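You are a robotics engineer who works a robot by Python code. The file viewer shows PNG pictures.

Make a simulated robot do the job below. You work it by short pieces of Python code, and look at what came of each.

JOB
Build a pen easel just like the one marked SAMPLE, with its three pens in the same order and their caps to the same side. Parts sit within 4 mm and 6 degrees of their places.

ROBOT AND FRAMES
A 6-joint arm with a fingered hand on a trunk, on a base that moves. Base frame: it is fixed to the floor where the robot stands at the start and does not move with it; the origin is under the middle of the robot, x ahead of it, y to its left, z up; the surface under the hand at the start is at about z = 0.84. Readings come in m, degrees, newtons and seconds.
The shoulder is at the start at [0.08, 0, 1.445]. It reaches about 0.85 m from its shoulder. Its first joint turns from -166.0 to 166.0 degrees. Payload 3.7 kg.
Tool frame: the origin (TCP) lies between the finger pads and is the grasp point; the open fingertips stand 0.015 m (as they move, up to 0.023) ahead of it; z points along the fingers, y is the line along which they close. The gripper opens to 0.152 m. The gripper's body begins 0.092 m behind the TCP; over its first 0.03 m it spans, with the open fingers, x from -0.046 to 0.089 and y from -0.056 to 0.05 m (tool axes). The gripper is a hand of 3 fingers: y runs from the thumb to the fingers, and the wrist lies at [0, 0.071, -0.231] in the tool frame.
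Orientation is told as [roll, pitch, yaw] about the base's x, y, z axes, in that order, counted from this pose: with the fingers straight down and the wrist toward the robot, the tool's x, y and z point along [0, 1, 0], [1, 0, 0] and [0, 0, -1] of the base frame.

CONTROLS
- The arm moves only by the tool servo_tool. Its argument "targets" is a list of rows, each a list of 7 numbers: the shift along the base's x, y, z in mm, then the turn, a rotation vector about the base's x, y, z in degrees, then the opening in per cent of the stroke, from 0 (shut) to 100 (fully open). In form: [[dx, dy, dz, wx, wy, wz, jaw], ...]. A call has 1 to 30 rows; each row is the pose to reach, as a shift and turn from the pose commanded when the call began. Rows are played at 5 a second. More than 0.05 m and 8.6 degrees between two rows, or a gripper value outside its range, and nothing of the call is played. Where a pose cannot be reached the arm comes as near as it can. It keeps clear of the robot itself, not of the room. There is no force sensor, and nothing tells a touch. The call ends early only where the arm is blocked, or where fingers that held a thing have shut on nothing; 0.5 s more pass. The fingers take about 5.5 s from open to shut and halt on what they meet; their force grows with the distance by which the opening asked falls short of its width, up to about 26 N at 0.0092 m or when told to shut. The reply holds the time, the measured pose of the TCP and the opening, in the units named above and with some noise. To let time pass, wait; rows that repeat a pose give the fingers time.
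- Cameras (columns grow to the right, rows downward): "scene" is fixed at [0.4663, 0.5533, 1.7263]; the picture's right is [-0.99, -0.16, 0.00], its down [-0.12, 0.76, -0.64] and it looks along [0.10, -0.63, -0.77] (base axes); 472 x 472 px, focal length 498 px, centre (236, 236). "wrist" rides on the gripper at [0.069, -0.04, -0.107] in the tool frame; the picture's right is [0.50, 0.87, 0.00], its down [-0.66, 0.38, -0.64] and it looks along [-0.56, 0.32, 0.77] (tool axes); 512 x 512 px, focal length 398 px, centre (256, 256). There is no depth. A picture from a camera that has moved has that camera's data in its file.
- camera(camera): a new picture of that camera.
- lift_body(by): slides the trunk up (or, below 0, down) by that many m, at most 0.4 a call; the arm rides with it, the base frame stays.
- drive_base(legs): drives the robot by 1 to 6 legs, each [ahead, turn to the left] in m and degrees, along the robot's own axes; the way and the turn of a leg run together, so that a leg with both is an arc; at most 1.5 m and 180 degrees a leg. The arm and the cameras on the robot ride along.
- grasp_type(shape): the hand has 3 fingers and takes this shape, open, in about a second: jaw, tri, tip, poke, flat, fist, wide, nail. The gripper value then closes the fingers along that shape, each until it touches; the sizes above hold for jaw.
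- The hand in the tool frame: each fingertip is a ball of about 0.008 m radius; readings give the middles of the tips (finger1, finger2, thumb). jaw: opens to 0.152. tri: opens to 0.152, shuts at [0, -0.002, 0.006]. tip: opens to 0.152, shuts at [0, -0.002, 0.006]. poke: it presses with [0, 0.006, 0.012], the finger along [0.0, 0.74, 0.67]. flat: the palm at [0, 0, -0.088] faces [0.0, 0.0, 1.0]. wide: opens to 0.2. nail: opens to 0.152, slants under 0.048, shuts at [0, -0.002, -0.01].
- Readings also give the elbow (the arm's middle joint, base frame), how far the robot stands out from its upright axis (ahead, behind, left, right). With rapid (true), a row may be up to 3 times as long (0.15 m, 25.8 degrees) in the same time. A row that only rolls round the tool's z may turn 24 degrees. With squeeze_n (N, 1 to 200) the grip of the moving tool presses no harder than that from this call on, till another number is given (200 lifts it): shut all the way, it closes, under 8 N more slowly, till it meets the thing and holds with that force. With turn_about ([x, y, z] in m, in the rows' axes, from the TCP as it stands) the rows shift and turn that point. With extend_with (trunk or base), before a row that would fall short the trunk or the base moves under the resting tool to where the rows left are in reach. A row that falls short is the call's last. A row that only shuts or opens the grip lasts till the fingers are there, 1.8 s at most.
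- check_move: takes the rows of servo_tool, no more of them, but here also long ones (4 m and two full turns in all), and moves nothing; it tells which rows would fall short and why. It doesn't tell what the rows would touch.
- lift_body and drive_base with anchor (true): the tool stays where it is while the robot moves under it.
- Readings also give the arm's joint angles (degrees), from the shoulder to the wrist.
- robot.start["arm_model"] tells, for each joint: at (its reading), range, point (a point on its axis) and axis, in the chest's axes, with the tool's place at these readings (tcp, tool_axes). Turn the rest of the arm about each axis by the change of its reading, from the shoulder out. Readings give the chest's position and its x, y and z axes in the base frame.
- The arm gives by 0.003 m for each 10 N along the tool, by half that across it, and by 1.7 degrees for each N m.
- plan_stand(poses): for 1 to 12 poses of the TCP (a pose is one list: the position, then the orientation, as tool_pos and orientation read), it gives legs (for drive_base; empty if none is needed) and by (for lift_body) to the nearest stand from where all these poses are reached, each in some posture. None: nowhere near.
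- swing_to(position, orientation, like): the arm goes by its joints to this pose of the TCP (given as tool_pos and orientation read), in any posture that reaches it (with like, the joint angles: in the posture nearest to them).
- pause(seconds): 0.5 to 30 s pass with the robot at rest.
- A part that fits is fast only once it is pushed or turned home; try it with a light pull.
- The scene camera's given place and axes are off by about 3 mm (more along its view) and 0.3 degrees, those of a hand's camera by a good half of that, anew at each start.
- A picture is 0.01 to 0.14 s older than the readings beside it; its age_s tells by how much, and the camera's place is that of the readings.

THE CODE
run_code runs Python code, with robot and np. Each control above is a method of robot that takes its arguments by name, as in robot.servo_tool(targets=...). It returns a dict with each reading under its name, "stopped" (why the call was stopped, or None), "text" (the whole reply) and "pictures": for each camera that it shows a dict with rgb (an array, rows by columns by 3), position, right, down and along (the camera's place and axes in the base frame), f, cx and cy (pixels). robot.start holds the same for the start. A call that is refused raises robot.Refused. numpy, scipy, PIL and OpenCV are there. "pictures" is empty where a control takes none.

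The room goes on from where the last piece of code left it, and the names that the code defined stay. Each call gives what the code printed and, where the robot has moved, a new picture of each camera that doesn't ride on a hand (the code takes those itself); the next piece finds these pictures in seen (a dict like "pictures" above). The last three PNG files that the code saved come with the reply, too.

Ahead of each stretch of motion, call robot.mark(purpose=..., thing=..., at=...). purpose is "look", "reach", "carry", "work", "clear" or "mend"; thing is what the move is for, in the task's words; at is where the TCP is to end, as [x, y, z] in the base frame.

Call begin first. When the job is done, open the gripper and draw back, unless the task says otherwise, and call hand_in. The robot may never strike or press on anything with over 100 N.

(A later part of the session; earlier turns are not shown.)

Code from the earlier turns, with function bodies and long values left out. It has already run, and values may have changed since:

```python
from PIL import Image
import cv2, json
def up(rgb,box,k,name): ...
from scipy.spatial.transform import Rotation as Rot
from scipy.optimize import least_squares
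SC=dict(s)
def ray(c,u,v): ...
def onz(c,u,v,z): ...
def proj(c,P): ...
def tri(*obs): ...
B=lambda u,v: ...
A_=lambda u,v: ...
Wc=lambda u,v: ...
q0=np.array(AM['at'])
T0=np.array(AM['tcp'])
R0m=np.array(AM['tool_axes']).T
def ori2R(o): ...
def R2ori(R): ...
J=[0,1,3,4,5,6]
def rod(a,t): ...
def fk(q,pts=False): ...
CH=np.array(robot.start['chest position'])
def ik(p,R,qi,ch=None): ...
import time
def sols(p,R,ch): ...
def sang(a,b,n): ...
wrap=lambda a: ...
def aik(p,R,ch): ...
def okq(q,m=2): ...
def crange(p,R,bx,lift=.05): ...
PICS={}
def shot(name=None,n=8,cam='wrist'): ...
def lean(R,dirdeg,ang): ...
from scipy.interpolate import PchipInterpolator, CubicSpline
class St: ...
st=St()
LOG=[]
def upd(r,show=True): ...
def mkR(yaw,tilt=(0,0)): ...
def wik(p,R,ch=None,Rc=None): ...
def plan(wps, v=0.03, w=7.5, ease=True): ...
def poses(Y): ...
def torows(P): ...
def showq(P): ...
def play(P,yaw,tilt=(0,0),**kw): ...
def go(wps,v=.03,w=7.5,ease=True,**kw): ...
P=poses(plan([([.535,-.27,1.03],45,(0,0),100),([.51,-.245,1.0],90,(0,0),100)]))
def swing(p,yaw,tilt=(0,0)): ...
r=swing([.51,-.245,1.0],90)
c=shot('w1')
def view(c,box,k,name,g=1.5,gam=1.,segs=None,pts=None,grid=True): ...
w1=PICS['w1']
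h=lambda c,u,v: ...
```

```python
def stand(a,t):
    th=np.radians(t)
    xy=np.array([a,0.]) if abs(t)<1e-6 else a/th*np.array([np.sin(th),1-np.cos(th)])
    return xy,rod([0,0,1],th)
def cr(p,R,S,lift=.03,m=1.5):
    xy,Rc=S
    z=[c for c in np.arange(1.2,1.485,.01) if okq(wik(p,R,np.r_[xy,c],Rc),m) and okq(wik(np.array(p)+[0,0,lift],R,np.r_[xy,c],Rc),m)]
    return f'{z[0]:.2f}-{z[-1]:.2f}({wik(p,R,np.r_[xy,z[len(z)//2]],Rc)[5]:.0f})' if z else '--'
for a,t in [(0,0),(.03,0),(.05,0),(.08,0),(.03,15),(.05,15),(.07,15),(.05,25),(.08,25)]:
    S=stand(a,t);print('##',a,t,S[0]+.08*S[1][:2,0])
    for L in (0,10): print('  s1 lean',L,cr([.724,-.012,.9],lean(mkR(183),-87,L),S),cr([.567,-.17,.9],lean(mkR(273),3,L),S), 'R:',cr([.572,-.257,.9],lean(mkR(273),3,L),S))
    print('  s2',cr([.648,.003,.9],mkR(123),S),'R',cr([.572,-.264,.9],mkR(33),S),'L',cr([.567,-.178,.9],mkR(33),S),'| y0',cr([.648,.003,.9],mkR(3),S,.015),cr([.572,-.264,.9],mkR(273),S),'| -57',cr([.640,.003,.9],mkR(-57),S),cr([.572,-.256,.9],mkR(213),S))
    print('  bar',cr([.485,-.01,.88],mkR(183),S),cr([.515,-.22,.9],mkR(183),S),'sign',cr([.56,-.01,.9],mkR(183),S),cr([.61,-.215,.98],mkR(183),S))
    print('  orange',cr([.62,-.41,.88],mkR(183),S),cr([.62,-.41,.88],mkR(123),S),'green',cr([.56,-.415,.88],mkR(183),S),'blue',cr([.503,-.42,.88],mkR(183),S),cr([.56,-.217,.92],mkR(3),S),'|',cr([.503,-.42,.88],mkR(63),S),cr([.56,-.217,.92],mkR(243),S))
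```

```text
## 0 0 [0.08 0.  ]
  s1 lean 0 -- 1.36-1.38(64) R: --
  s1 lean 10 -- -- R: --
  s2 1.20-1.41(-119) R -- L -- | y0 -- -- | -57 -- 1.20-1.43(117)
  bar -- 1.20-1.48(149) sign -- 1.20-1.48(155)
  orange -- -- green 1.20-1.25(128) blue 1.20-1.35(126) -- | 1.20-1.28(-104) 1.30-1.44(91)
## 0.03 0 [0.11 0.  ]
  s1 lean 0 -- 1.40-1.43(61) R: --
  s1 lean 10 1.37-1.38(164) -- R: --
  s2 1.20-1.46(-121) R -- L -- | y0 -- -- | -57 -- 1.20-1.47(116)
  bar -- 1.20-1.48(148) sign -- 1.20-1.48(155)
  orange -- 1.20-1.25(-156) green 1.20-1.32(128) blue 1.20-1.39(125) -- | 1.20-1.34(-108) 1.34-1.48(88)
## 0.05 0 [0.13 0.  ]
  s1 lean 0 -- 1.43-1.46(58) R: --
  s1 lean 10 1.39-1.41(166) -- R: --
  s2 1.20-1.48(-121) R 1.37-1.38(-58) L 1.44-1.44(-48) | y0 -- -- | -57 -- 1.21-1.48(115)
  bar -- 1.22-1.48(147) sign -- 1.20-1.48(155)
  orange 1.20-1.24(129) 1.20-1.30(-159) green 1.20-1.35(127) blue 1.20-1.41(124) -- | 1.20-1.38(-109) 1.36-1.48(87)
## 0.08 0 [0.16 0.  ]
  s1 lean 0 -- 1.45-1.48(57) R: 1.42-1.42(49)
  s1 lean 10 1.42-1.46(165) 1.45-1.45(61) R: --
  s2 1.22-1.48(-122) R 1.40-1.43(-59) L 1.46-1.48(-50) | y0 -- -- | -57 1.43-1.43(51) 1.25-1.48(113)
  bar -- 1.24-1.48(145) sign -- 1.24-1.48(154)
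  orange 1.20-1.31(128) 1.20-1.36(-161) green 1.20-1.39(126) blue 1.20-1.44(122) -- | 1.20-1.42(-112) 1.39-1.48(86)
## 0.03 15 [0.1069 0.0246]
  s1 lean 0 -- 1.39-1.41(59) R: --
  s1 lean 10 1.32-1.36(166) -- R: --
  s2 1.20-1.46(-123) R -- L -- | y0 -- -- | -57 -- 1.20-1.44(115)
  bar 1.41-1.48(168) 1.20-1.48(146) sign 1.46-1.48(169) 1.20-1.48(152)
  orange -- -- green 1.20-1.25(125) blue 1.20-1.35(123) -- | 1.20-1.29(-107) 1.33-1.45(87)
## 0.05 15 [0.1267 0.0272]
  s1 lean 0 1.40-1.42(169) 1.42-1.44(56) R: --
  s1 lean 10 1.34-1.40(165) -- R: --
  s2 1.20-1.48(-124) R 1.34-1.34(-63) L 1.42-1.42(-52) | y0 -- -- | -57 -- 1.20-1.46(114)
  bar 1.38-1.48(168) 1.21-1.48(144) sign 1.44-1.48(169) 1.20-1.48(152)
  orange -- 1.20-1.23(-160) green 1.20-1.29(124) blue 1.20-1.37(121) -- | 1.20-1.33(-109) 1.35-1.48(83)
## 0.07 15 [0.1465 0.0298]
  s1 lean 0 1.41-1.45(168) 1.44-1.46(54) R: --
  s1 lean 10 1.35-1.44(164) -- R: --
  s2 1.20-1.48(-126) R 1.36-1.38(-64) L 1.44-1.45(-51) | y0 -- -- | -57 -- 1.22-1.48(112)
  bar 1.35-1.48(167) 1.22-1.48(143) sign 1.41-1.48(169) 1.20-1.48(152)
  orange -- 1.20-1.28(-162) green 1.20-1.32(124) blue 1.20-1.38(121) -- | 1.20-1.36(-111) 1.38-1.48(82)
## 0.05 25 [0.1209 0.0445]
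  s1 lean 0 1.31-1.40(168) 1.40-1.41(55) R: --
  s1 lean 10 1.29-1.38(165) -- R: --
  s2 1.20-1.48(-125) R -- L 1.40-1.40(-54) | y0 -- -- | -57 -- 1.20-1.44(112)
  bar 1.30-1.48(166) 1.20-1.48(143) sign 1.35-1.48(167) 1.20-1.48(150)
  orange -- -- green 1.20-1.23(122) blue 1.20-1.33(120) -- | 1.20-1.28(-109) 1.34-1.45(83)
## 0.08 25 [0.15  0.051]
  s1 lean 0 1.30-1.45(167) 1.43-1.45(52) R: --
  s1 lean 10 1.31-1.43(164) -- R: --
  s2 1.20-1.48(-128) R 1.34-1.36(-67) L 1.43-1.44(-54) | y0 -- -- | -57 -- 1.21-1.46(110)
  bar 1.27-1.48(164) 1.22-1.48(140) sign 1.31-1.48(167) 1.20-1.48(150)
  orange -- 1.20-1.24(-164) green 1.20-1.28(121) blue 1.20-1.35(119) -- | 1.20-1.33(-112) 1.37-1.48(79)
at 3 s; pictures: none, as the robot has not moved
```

```python
def resync(r):
    st.p=np.array(r['tool_pos']);st.R=ori2R(r['orientation']);st.yaw=st.yaw+wrap(r['orientation'][2]-st.yaw)
def ride(r):
    ch0,Rc0=st.ch,st.Rc
    ch1=np.array(r['chest position']);Rc1=Rot.from_matrix(np.array(r['chest axes']).T).as_matrix()
    D=Rc1@Rot.from_matrix(Rc0).as_matrix().T
    st.p=ch1+D@(st.p-ch0);st.R=D@st.R;st.yaw+=np.degrees(np.arctan2(D[1,0],D[0,0]));upd(r)
robot.mark(purpose='reach',thing='first white side of the easel',at=[.645,0,.9])
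r=robot.drive_base(legs=[[.08,12]])
ride(r);print(r['text'],st.yaw)
c=shot('w2');print({k:c[k] for k in('position','right','down','along')})
view(c,(0,0,512,512),2,'c.png',1.3)
```

```text
stopped None t 4.6 pos [0.6261, -0.1271, 0.9999] cmd [ 0.626  -0.1269  1.001 ] ori [0.0, 0.0, 101.8] gap 0.1519 
 tips [[0.0729, 0.042, 0.0065], [-0.0734, 0.0421, 0.0072], [0.0003, -0.0838, 0.0062]] q [  22.    31.2   79.6  -36.6  -92.7 -119.9] chest [0.0773 0.0073 1.4448]
time: 4.6
tool_pos: [0.6261, -0.1271, 0.9999]
orientation: [0.0, 0.0, 101.8]
finger_gap: 0.1519
shape: jaw
fingertips: [[0.0729, 0.042, 0.0065], [-0.0734, 0.0421, 0.0072], [0.0003, -0.0838, 0.0062]]
joint angles: [22.0, 31.2, 0.0, 79.6, -36.6, -92.7, -119.9]
elbow: [0.3607, -0.0129, 1.1719]
trunk travel left (down, up): [-0.805, 0.035]
robot x, y, heading: [0.0733, 0.0064, 12.1]
stands out: [0.594, 0.268, 0.304, 0.339]
chest position: [0.0773, 0.0073, 1.4448]
chest axes: [[0.9789, 0.2046, 0.0009], [-0.2046, 0.9789, 0.0], [-0.0009, -0.0002, 1.0]] 101.80544804599921
{'position': array([ 0.5686, -0.1801,  1.1078]), 'right': array([-0.6652,  0.7466, -0.0008]), 'down': array([0.571 , 0.5096, 0.6437]), 'along': array([ 0.481 ,  0.4278, -0.7653])}
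at 5 s; pictures: scene, c.png
```

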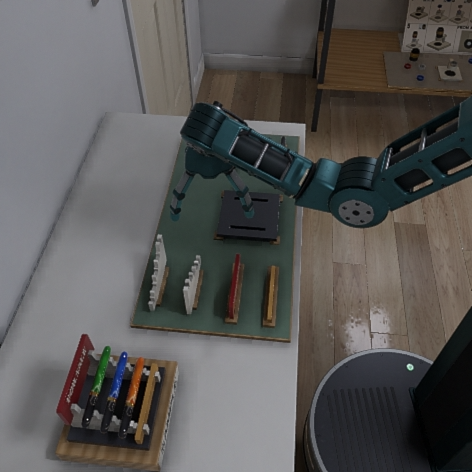

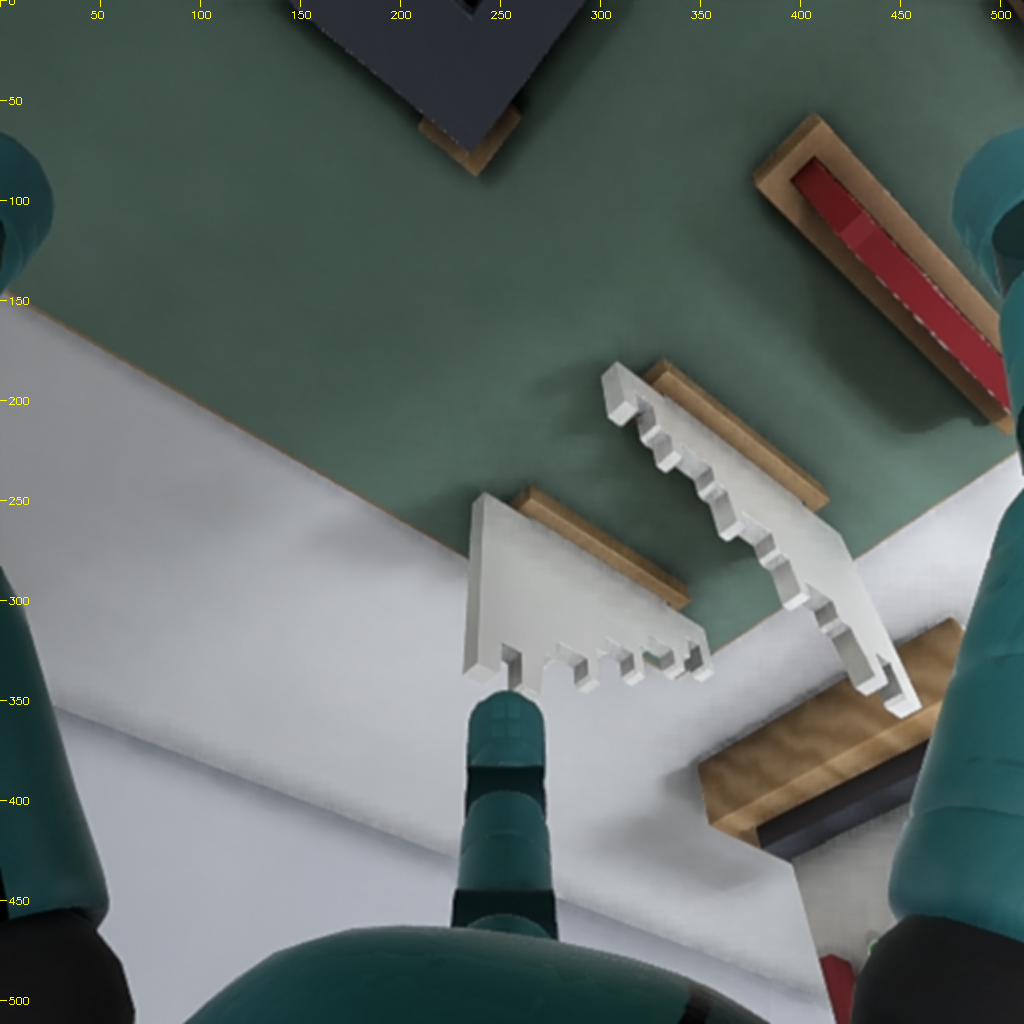

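```python
w2=PICS['w2']
view(w2,(225,235,365,355),7,'a.png',1.3,1.5)
view(w2,(295,172,467,365),6,'b.png',1.3,1.5)
for n,*o in [('s1 bot hi',(w1,309.5,365),(w2,242.3,246.3)),('s1 bot lo',(w1,404.3,395),(w2,351.5,315)),('s1 top hi',(w1,318.7,447.7),(w2,238.5,331)),('s1 top hi back',(w1,315.2,450.7),(w2,231.5,335)),('s2 bot lo',(w1,352.7,323.3),(w2,308.5,181)),('s2 bot hi',(w1,453,360.3),(w2,420,266.5)),('s2 top lo',(w1,356.7,345.3),(w2,312.5,202))]:
    print(n,*tri(*o))
```

```text
s1 bot hi [ 0.7257 -0.0548  0.8571] [array([-0.2, -0. ]), array([0.3, 0. ])]
s1 bot lo [0.7215 0.0771 0.8555] [array([ 0. , -0.1]), array([0., 0.])]
s1 top hi [ 0.726  -0.0553  0.944 ] [array([ 0.3, -0.1]), array([-0.4,  0. ])]
s1 top hi back [ 0.7305 -0.0567  0.9452] [array([-0.2, -0. ]), array([0.4, 0. ])]
s2 bot lo [ 0.6487 -0.0589  0.8584] [array([-0.3, -0.1]), array([0.4, 0.1])]
s2 bot hi [0.6422 0.0686 0.8594] [array([ 0. , -0.1]), array([0., 0.])]
s2 top lo [ 0.6505 -0.0577  0.8825] [array([ 0.6, -0. ]), array([-0.7, -0.1])]
at 5 s; pictures: a.png, b.png
```

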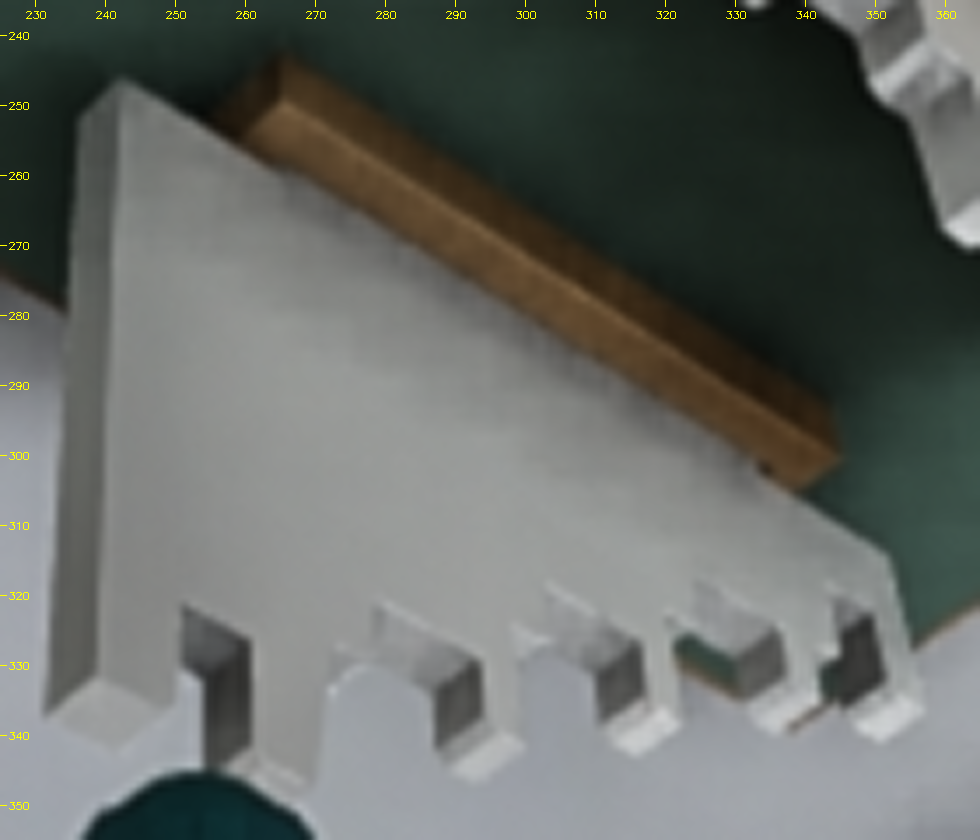

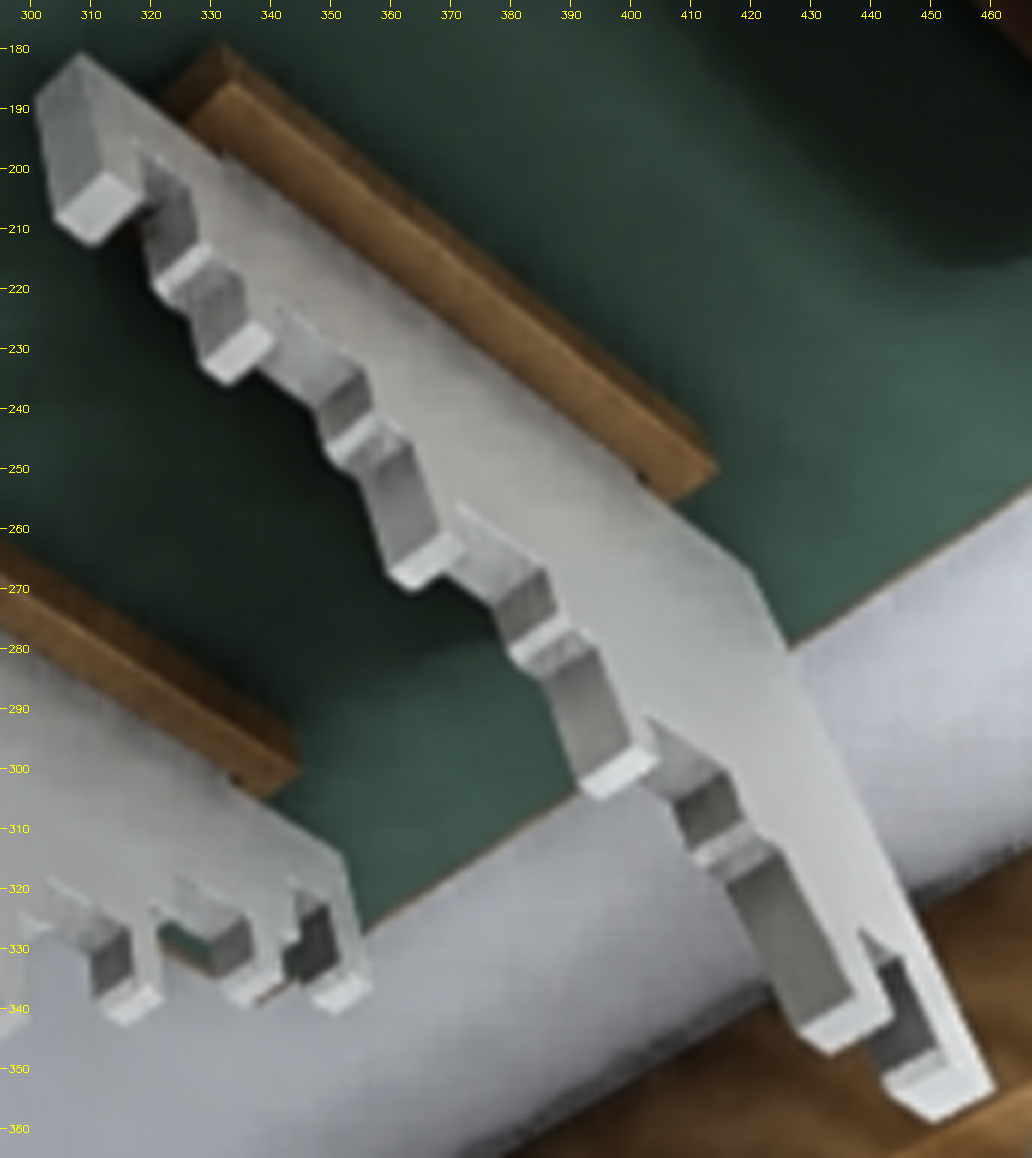

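```python
def rect(c,O,U,V,ur,vr,k,name=None,g=1.3,gam=1.):
    us=np.arange(ur[0]*k,ur[1]*k)/k;vs=np.arange(vr[1]*k,vr[0]*k,-1)/k
    Pp=np.array(O)+us[None,:,None]*np.array(U)/1000+vs[:,None,None]*np.array(V)/1000
    uv=(proj(c,Pp)-.5).astype(np.float32)
    a=255*np.clip(c['rgb']*g/255,0,1)**gam
    im=np.clip(cv2.remap(a.astype(np.float32),uv[...,0],uv[...,1],cv2.INTER_CUBIC),0,255).astype(np.uint8)
    for u in range(-(-ur[0]//10)*10,ur[1],10):
        x=int((u-ur[0])*k);cv2.putText(im,str(u),(x-8,12),0,.35,(255,255,0),1)
        for v in range(-(-vr[0]//10)*10,vr[1],10): cv2.drawMarker(im,(x,int((vr[1]-v)*k)),(255,0,255),0,5,1)
    for v in range(-(-vr[0]//10)*10,vr[1],10): cv2.putText(im,str(v),(0,int((vr[1]-v)*k)+4),0,.35,(255,255,0),1)
    if name: Image.fromarray(im).save(name)
    return im
a=np.radians(2.8);ey=np.array([-np.sin(a),np.cos(a),0]);ez=np.array([0,0,1.])
rect(w2,[.7255,-.0548,.8575],-ey,ez,(-135,8),(-15,95),7,'a.png',1.3,2)
rect(w2,[.6487,-.0589,.8584],ey,ez,(-8,135),(-15,95),7,'b.png',1.3,2)
rect(w1,[.6487,-.0589,.8584],ey,ez,(-8,135),(-15,95),7,'c.png',1.3,2)
```

```text
at 5 s; pictures: a.png, b.png, c.png
```

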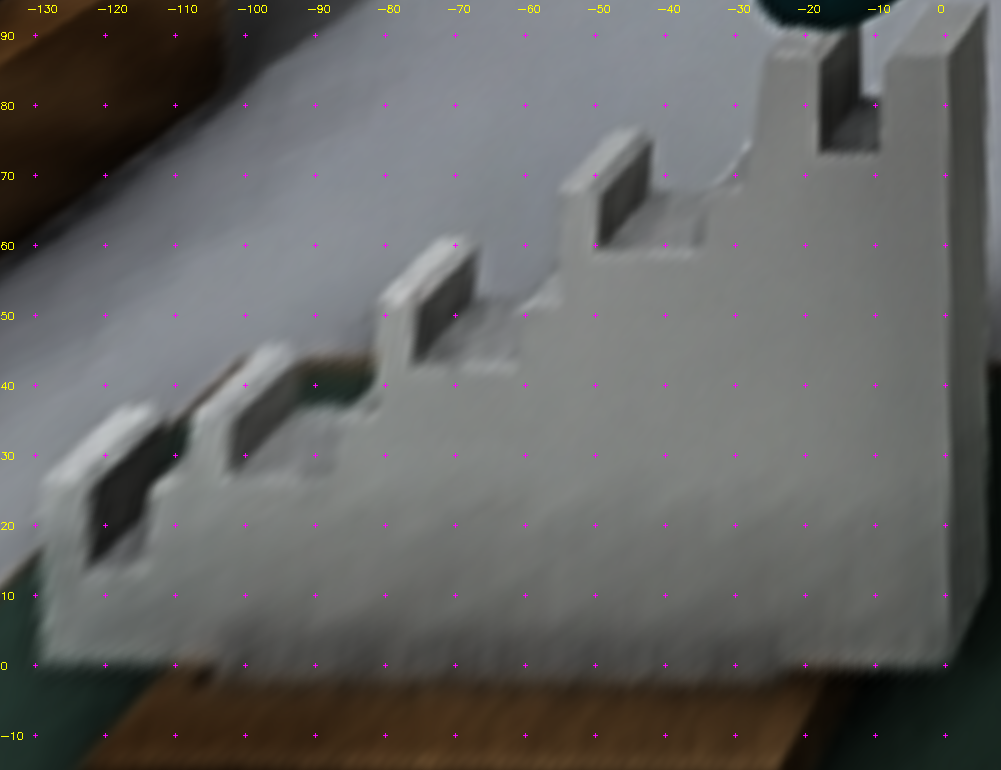

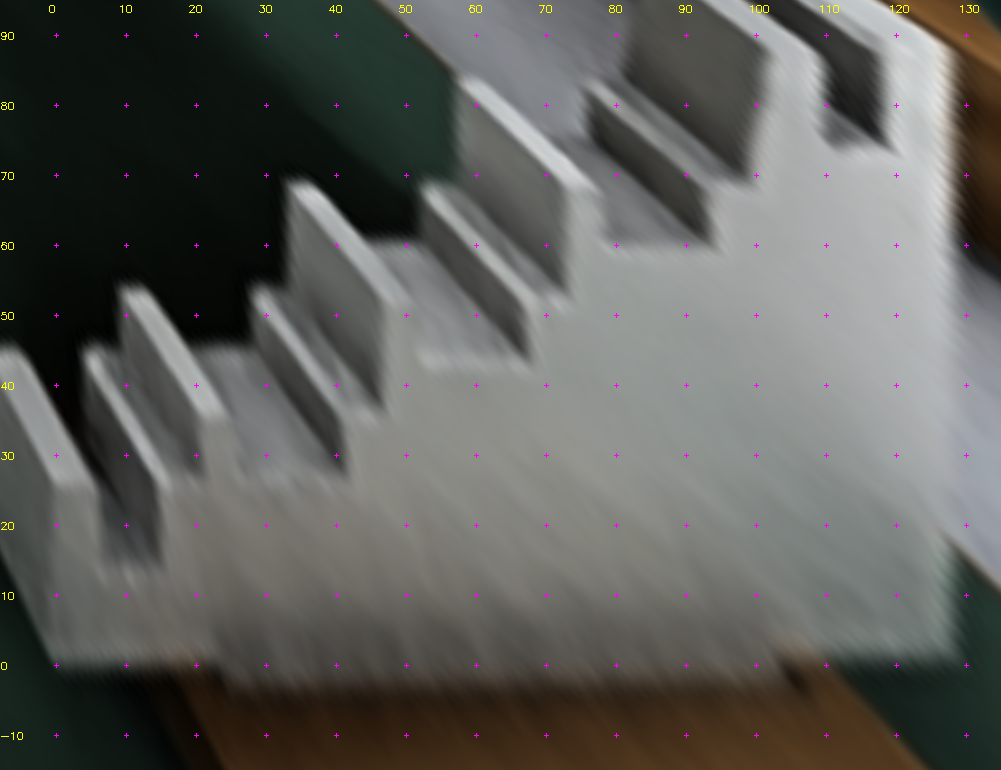

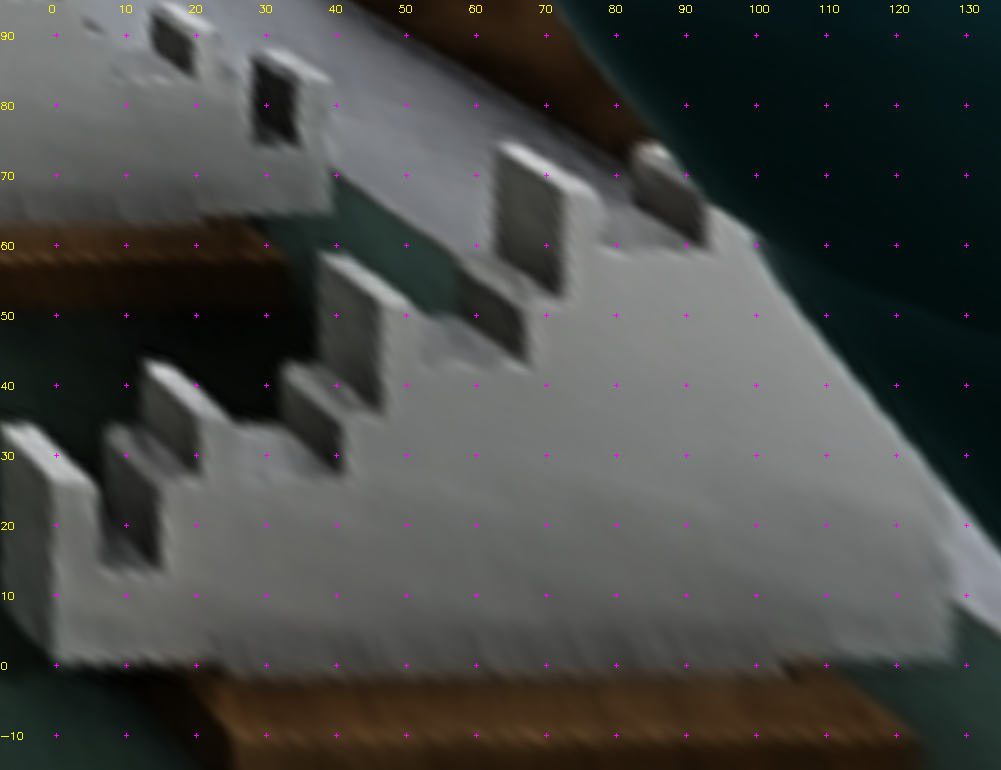

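```python
from scipy import ndimage as ndi
PAR={};PRI={}
def setp(n,v,s): PAR[n]=float(v);PRI[n]=(float(v),s)
def set6(n,v,sp,sr):
    for i,k in enumerate('xyzabc'): setp(n+'.'+k,v[i],(sp if i<3 else (sr[i-3] if hasattr(sr,'__len__') else sr)))
g6=lambda P,n:np.array([P[n+'.'+k] for k in 'xyzabc'])
def rv(w):
    t=np.linalg.norm(w); return np.eye(3) if t<1e-12 else rod(np.array(w)/t,np.radians(t))
set6('mount',[0]*6,2,.2);setp('k1',0,.05);setp('fs',1,.003);setp('sk1',0,.05)
def orth(c): return Rot.from_matrix(np.array([c['right'],c['down'],c['along']]).T).as_matrix()
def addpic(n,sp=.6,sr=.12):
    c=PICS[n];c['Rn']=orth(c);c['pn']=np.array(c['position'])*1000;c['scene']=c['f']>450
    c['key']='scene' if c['scene'] else n
    if not c['scene']: set6(n,[0]*6,sp,sr)
    c['sm']=np.stack([ndi.gaussian_filter(c['rgb'][...,i].astype(np.float32),.5) for i in range(3)],-1)
set6('scene',[0]*6,3.5,.3)
def camP(P,n):
    c=PICS[n];d=g6(P,c['key'])+(0 if c['scene'] else g6(P,'mount'))
    return c['pn']+c['Rn']@d[:3],c['Rn']@rv(d[3:]),c['f']*(1 if c['scene'] else P['fs']),c['cx'],P['sk1'] if c['scene'] else P['k1']
def pj(C,X):
    q=(X-C[0])@C[1];x=q[...,:2]/q[...,2:3];return C[3]+C[2]*x*(1+C[4]*(x*x).sum(-1,keepdims=True))
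def bp(C,u,v):
    xd=(np.array([u,v])-C[3])/C[2];x=xd.copy()
    for i in range(8): x=xd/(1+C[4]*(x@x))
    d=C[1]@np.r_[x,1];return C[0],d/np.linalg.norm(d)
# shapes (mm). local frame: x along, y thickness, z up
for n,v in dict(sL=128,sT=8,sH=87,sh0=26,sb0=6.5,sb1=15.5,sbz=13,sn=34,snw=16,snz=26.5,snd=9,spx=26,spz=16,ss0=110,ss1=119,ssz=73,st0=24,st1=104,std=11,pW=134,pL=136,slL=81,slW=8.6,slS=88,slx=0,pH=14).items(): setp(n,v,3)
def side_poly(P):
    p=[(0,0),(0,P['sh0']),(P['sb0'],P['sh0']),(P['sb0'],P['sbz']),(P['sb1'],P['sbz']),(P['sb1'],P['sh0']),(P['sn']-P['spx']/2,P['sh0'])]
    for i in range(3):
        u=P['sn']+i*P['spx'];z=P['snz']+i*P['spz'];t=z+P['snd'];w=P['snw']/2
        p+=[(u-P['spx']/2,t),(u-w,t),(u-w,z),(u+w,z),(u+w,t),(u+P['spx']/2,t)]
    p+=[(102,P['sH']),(P['ss0'],P['sH']),(P['ss0'],P['ssz']),(P['ss1'],P['ssz']),(P['ss1'],P['sH']),(P['sL'],P['sH']),(P['sL'],0),(P['st1'],0),(P['st1'],-P['std']),(P['st0'],-P['std']),(P['st0'],0)]
    return np.array(p)-[64,0],P['sT']
def prism(poly,T):
    a=np.c_[poly[:,0],np.full(len(poly),-T/2),poly[:,1]];b=a+[0,T,0]
    return np.concatenate([np.stack([a,np.roll(a,-1,0)],1),np.stack([b,np.roll(b,-1,0)],1),np.stack([a,b],1)])
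def rectE(cx,cy,w,l,z=0):
    a=np.array([[cx-w/2,cy-l/2,z],[cx+w/2,cy-l/2,z],[cx+w/2,cy+l/2,z],[cx-w/2,cy+l/2,z]]);return np.stack([a,np.roll(a,-1,0)],1)
POLY={'side':side_poly}
def edges(P,sh):
    if sh in POLY: return prism(*POLY[sh](P))
    if sh=='plate': return np.concatenate([rectE(0,0,P['pW'],P['pL']),rectE(P['slx'],-P['slS']/2,P['slL'],P['slW']),rectE(P['slx'],P['slS']/2,P['slL'],P['slW'])])
    return rectE(0,0,P[sh+'W'],P[sh+'L'])
OBJ={}
def addobj(n,sh,v,sp=5,sr=(1,1,2)): OBJ[n]=sh;set6(n,v,sp,sr)
def objT(P,n):
    d=g6(P,n);return d[:3],rv([0,0,d[5]])@rv([d[3],d[4],0])
def wedges(P,n):
    t,R=objT(P,n);return edges(P,OBJ[n])@R.T+t
def hidden(P,X,cp,objs):
    H=np.zeros(len(X),bool)
    for n in objs:
        if OBJ[n] not in POLY: continue
        poly,T=POLY[OBJ[n]](P);t,R=objT(P,n)
        m=np.zeros((1400,1600),np.uint8);cv2.fillPoly(m,[np.round((poly+[80,30])*10).astype(np.int32)],1);m=cv2.erode(m,np.ones((3,3),np.uint8))
        x=(X-t)@R;c=(cp-t)@R;d=c-x
        s0=(-T/2+.05-x[:,1])/d[:,1];s1=(T/2-.05-x[:,1])/d[:,1]
        lo=np.clip(np.minimum(s0,s1),0,1);hi=np.clip(np.maximum(s0,s1),0,1)
        ss=lo[:,None]+(hi-lo)[:,None]*np.linspace(0,1,40)
        q=x[:,None,:]+ss[...,None]*d[:,None,:]
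        iu=np.clip(np.round((q[...,0]+80)*10).astype(int),0,1599);iv=np.clip(np.round((q[...,2]+30)*10).astype(int),0,1399)
        H|=(hi>lo)&m[iv,iu].any(1)
    return H
SEE={};OBS={};MASK={}
def handmask(n):
    c=PICS[n];a=c['sm']
    m=((a[...,0]<.62*a[...,1])&(a[...,2]>.85*a[...,1])&(a[...,2]<1.5*a[...,1])).astype(np.uint8)
    m=cv2.dilate(cv2.morphologyEx(m,cv2.MORPH_OPEN,np.ones((3,3))),np.ones((9,9)))
    for pl in MASK.get(n,[]): cv2.fillPoly(m,[np.array(pl,np.int32)],1)
    return m>0
def measure(n,rad=3,thr=4,step=2.5):
    c=PICS[n];C=camP(PAR,n);hm=handmask(n);N=hm.shape[0];out={}
    for o in SEE[n]:
        E=wedges(PAR,o);uv=pj(C,E);I=[];Tt=[]
        zz=((E-C[0])@C[1])[...,2]
        for i in range(len(E)):
            L=np.linalg.norm(uv[i,1]-uv[i,0])
            if L<4.5 or zz[i].min()<10 or L>3000: continue
            k=max(1,int((L-4)/max(step,L/30))+1);t=np.linspace(2/L,1-2/L,k) if k>1 else [.5]
            I+=[i]*k;Tt+=list(t)
        if not I: continue
        I=np.array(I);Tt=np.array(Tt);X=E[I,0]+(E[I,1]-E[I,0])*Tt[:,None]
        u=pj(C,X);tg=pj(C,X+(E[I,1]-E[I,0])*.001)-u;tg/=np.linalg.norm(tg,axis=1,keepdims=True);nr=tg[:,::-1]*[1,-1]
        q=(X-C[0])@C[1]
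        ok=(u>5).all(1)&(u<N-5).all(1)&~hidden(PAR,X,C[0],SEE[n])&(np.abs(q[:,:2]/q[:,2:]).max(1)<.8)
        ok[ok]&=~hm[u[ok,1].astype(int),u[ok,0].astype(int)]
        I,Tt,u,tg,nr=I[ok],Tt[ok],u[ok],tg[ok],nr[ok]
        if len(I)==0: continue
        ss=np.arange(-rad-.75,rad+.76,.25)
        pts=u[:,None,None,:]+nr[:,None,None,:]*ss[None,:,None,None]+tg[:,None,None,:]*np.array([-1,0,1])[None,None,:,None]-.5
        val=np.stack([ndi.map_coordinates(c['sm'][...,k],[pts[...,1],pts[...,0]],order=3,mode='nearest') for k in range(3)],-1).mean(2)
        dv=val[:,4:]-val[:,:-4];lum=dv@[.3,.59,.11]
        G=np.sqrt(lum**2+.25*((dv-lum[...,None])**2).mean(-1));s2=ss[2:-2]
        pk=(G[:,1:-1]>=G[:,:-2])&(G[:,1:-1]>G[:,2:])&(G[:,1:-1]>thr)
        sc=np.where(pk,np.sqrt(G[:,1:-1])*np.exp(-.5*(s2[1:-1]/(rad*.6))**2),0);j=sc.argmax(1)+1;ok=sc.max(1)>0;ar=np.arange(len(j))
        a,b,d=G[ar,j-1],G[ar,j],G[ar,j+1];off=s2[j]+.25*.5*(a-d)/np.minimum(a-2*b+d,-1e-9)
        if ok.sum()>2: out[o]=(I[ok],Tt[ok],(u+nr*off[:,None])[ok],nr[ok])
    OBS[n]=out
def resid(P,pics):
    Ec={};out={}
    for n in pics:
        C=camP(P,n)
        for o,(I,Tt,u,nr) in OBS[n].items():
            if o not in Ec: Ec[o]=wedges(P,o)
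            E=Ec[o];X=E[I,0]+(E[I,1]-E[I,0])*Tt[:,None]
            out[n,o]=((pj(C,X)-u)*nr).sum(1)
    return out
EXTRA=[]
def fit(pics,free=None,rads=(5,3,2,1.5),show=True):
    if free is None: keys=list(PAR)
    else: keys=[k for k in PAR if k in free or k.split('.')[0] in free]
    m=np.array([PRI[k][0] for k in keys]);sg=np.array([PRI[k][1] for k in keys])
    for rad in rads:
        for n in pics: measure(n,rad)
        cs=max(.35,rad*.2)
        def f(x):
            P=dict(PAR);P.update(zip(keys,m+x*sg));r=np.concatenate(list(resid(P,pics).values()))
            r=np.sign(r)*cs*np.sqrt(np.log1p((r/cs)**2))
            return np.concatenate([r/.6,x]+[np.atleast_1d(e(P)) for e in EXTRA])
        res=least_squares(f,(np.array([PAR[k] for k in keys])-m)/sg,method='trf',max_nfev=12)
        PAR.update(zip(keys,m+res.x*sg))
    sd=np.sqrt(np.diag(np.linalg.inv(res.jac.T@res.jac)))*sg
    fit.sd=dict(zip(keys,sd))
    if show: print({k:(len(v),round(float(np.median(np.abs(v))),2)) for k,v in resid(PAR,pics).items()})
def pr(*ns):
    for n in ns:
        if n in PAR: print(n,round(PAR[n],3),'+-',round(fit.sd.get(n,0),3),end='; ')
        else: print('\n',n,np.round(g6(PAR,n),2),'+-',np.round([fit.sd.get(n+'.'+k,0) for k in 'xyzabc'],2),end=' ')
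    print()
def over(n,box,k,name,g=1.4,gam=1.,objs=None,hid=True):
    view(PICS[n],box,k,name,g,gam);im=np.array(Image.open(name));C=camP(PAR,n)
    for o in objs or SEE[n]:
        E=wedges(PAR,o);X=np.concatenate([e[0]+(e[1]-e[0])*np.linspace(0,1,max(2,int(np.linalg.norm(e[1]-e[0])*k/5)))[:,None] for e in E])
        if hid: X=X[~hidden(PAR,X,C[0],objs or SEE[n])]
        for u in (pj(C,X)-box[:2])*k:
            if 0<=u[0]<im.shape[1] and 0<=u[1]<im.shape[0]: im[int(u[1]),int(u[0])]=(255,0,255)
    Image.fromarray(im).save(name)
PICS['sc0']=SC
for n in ('w0','w1','w2','sc0'): addpic(n)
addobj('plate','plate',[561,-218,864,0,0,2.8],5,(.02,.02,2))
addobj('s1','side',[726.5,9.3,857.8,0,0,-87.2]);addobj('s2','side',[649.6,5.2,858.4,0,0,92.8])
SEE.update(w0=['plate'],w1=['plate','s1','s2'],w2=['plate','s1','s2'],sc0=['plate','s1','s2'])
# start from hand-picked corners
CORN=[('w0',1,-1,353,128.5),('w0',-1,-1,206,48),('w1',1,-1,129,217),('w1',-1,-1,196,34),('w1',1,1,290,279.5),('w1',-1,1,395,145.5),('w2',1,1,235.5,76.5),('sc0',1,-1,224.4,190.2),('sc0',-1,-1,279.4,194.2),('sc0',1,1,217.2,234),('sc0',-1,1,277,238.4)]
def ex(P):
    t,R=objT(P,'plate');return np.concatenate([(pj(camP(P,n),t+R@[a*P['pW']/2,b*P['pL']/2,0])-[u,v])/.2 for n,a,b,u,v in CORN])
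t=time.time();EXTRA[:]=[ex];fit(list(SEE),rads=(4,3));EXTRA[:]=[];fit(list(SEE),rads=(2,1.5));print(time.time()-t)
pr(*[k for k in PAR if '.' not in k],'mount','scene','w0','w1','w2','plate','s1','s2')
over('w1',(100,0,470,470),3,'a.png');over('w2',(220,170,470,370),5,'b.png')
```

```text
{('w0', 'plate'): (105, 0.22), ('w1', 'plate'): (226, 0.17), ('w1', 's1'): (207, 0.2), ('w1', 's2'): (191, 0.14), ('w2', 'plate'): (22, 0.72), ('w2', 's1'): (250, 0.19), ('w2', 's2'): (327, 0.23), ('sc0', 'plate'): (127, 0.18), ('sc0', 's1'): (43, 0.8), ('sc0', 's2'): (48, 0.36)}
{('w0', 'plate'): (104, 0.08), ('w1', 'plate'): (226, 0.08), ('w1', 's1'): (181, 0.16), ('w1', 's2'): (188, 0.11), ('w2', 'plate'): (23, 0.07), ('w2', 's1'): (237, 0.15), ('w2', 's2'): (316, 0.17), ('sc0', 'plate'): (123, 0.14), ('sc0', 's1'): (44, 0.23), ('sc0', 's2'): (42, 0.11)}
3.82443904876709
k1 0.006 +- 0.005; fs 1.0 +- 0.003; sk1 -0.004 +- 0.045; sL 127.765 +- 0.248; sT 7.688 +- 0.064; sH 85.453 +- 0.414; sh0 25.698 +- 0.285; sb0 6.579 +- 0.222; sb1 15.077 +- 0.208; sbz 13.574 +- 0.32; sn 33.846 +- 0.135; snw 14.877 +- 0.21; snz 26.362 +- 0.232; snd 8.625 +- 0.146; spx 26.011 +- 0.092; spz 15.813 +- 0.112; ss0 109.508 +- 0.248; ss1 118.194 +- 0.305; ssz 71.824 +- 0.402; st0 24.228 +- 0.453; st1 103.579 +- 0.589; std 11.543 +- 0.199; pW 135.343 +- 0.357; pL 139.684 +- 0.392; slL 80.523 +- 0.28; slW 8.585 +- 0.072; slS 90.184 +- 0.273; slx 0.005 +- 0.104; pH 14.0 +- 3.0; 
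 mount [ 0.99 -1.33  0.42 -0.12  0.05 -0.03] +- [0.87 1.23 1.36 0.12 0.14 0.14] 
 scene [-2.39  1.35 -2.74 -0.16 -0.1   0.19] +- [2.61 2.69 2.69 0.14 0.13 0.17] 
 w0 [ 0.1   0.08 -0.07 -0.02  0.01  0.03] +- [0.58 0.56 0.55 0.11 0.11 0.1 ] 
 w1 [-0.17  0.31 -0.22 -0.06 -0.01 -0.05] +- [0.49 0.5  0.46 0.09 0.09 0.08] 
 w2 [ 0.16 -0.51  0.33  0.04  0.02  0.01] +- [0.5  0.49 0.49 0.1  0.09 0.08] 
 plate [ 562.72 -215.19  862.87    0.      0.      2.71] +- [0.71 0.7  1.73 0.02 0.02 0.16] 
 s1 [721.59   6.48 860.94  -0.18  -0.11 -87.51] +- [1.02 1.03 1.85 0.23 0.19 0.19] 
 s2 [646.76   3.17 861.24   0.14  -0.13  92.64] +- [0.92 0.87 1.79 0.18 0.23 0.18]
at 5 s; pictures: a.png, b.png
```

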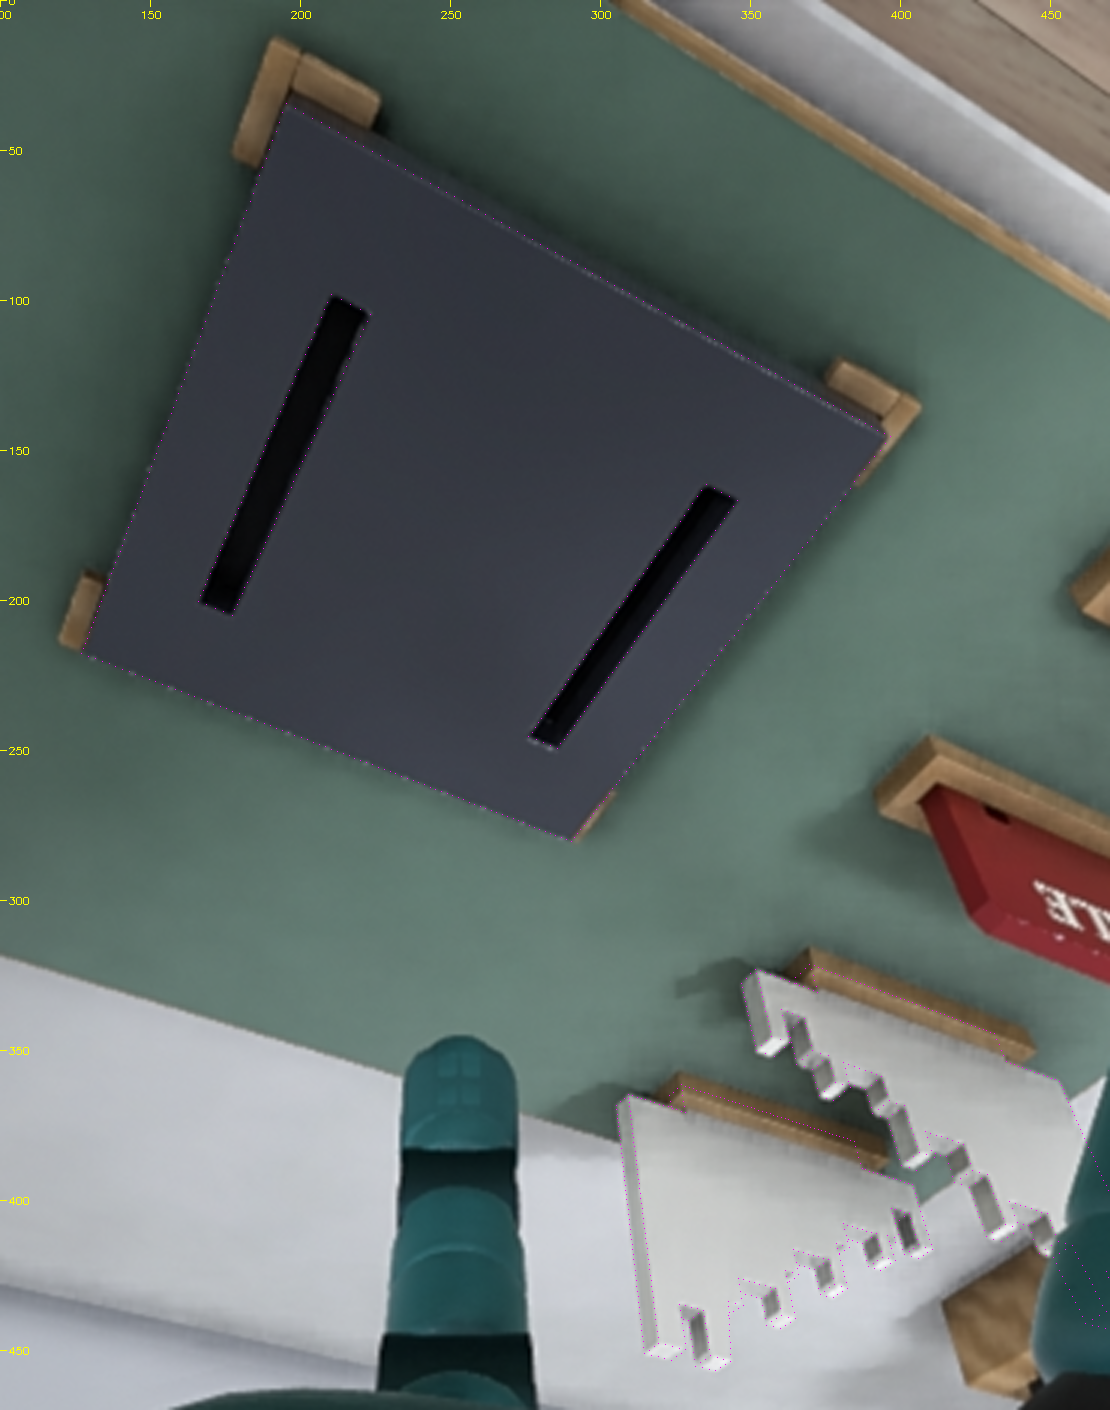

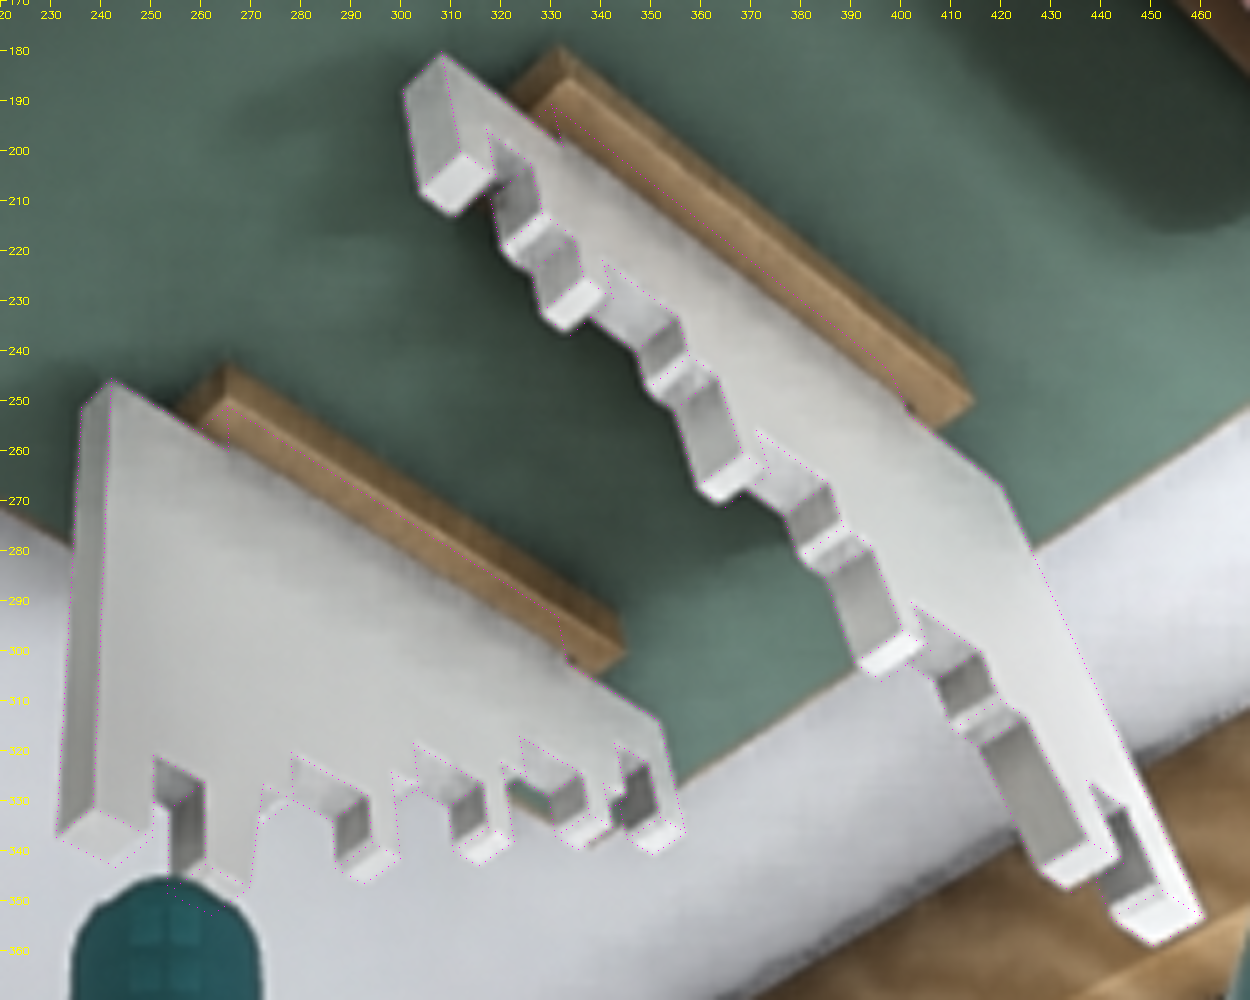

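```python
def loc(n,v):
    t,R=objT(PAR,n);return (t+R@np.array(v,float))/1000
g2=loc('s2',[8,-4,34]);print(g2)
robot.mark(purpose='reach',thing='first white side of the easel',at=g2.tolist())
wp=[(g2+[0,-.02,.085],120,(0,0),48),(g2+[0,0,.045],122.7,(0,0),30)]
P=poses(plan(wp));print(robot.check_move(targets=torows(P))['text'])
r=go(wp)
c=shot('w3');view(c,(0,0,512,512),2,'c.png',1.3)
c=shot('sc3',cam='scene');view(c,(130,170,270,330),6,'a.png',1.5)
```

```text
[0.6505 0.0113 0.8952]
every row is in reach
fingertips at the last pose, as now bent (base frame): [[0.568, 0.007, 0.934], [0.69, 0.085, 0.933], [0.697, -0.06, 0.933]]
stopped None t 9.2 pos [0.6508, 0.0108, 0.9372] cmd [0.6505 0.0113 0.9402] ori [0.3, 0.2, 122.4] gap 0.0463 
 tips [[0.0265, 0.0151, 0.0056], [-0.026, 0.0148, 0.006], [-0.0003, -0.0312, 0.0059]] q [   6.    28.8   70.3  -35.9  -80.6 -116.6] chest [0.0778 0.008  1.4446]
at 9 s; pictures: scene, c.png, a.png
```

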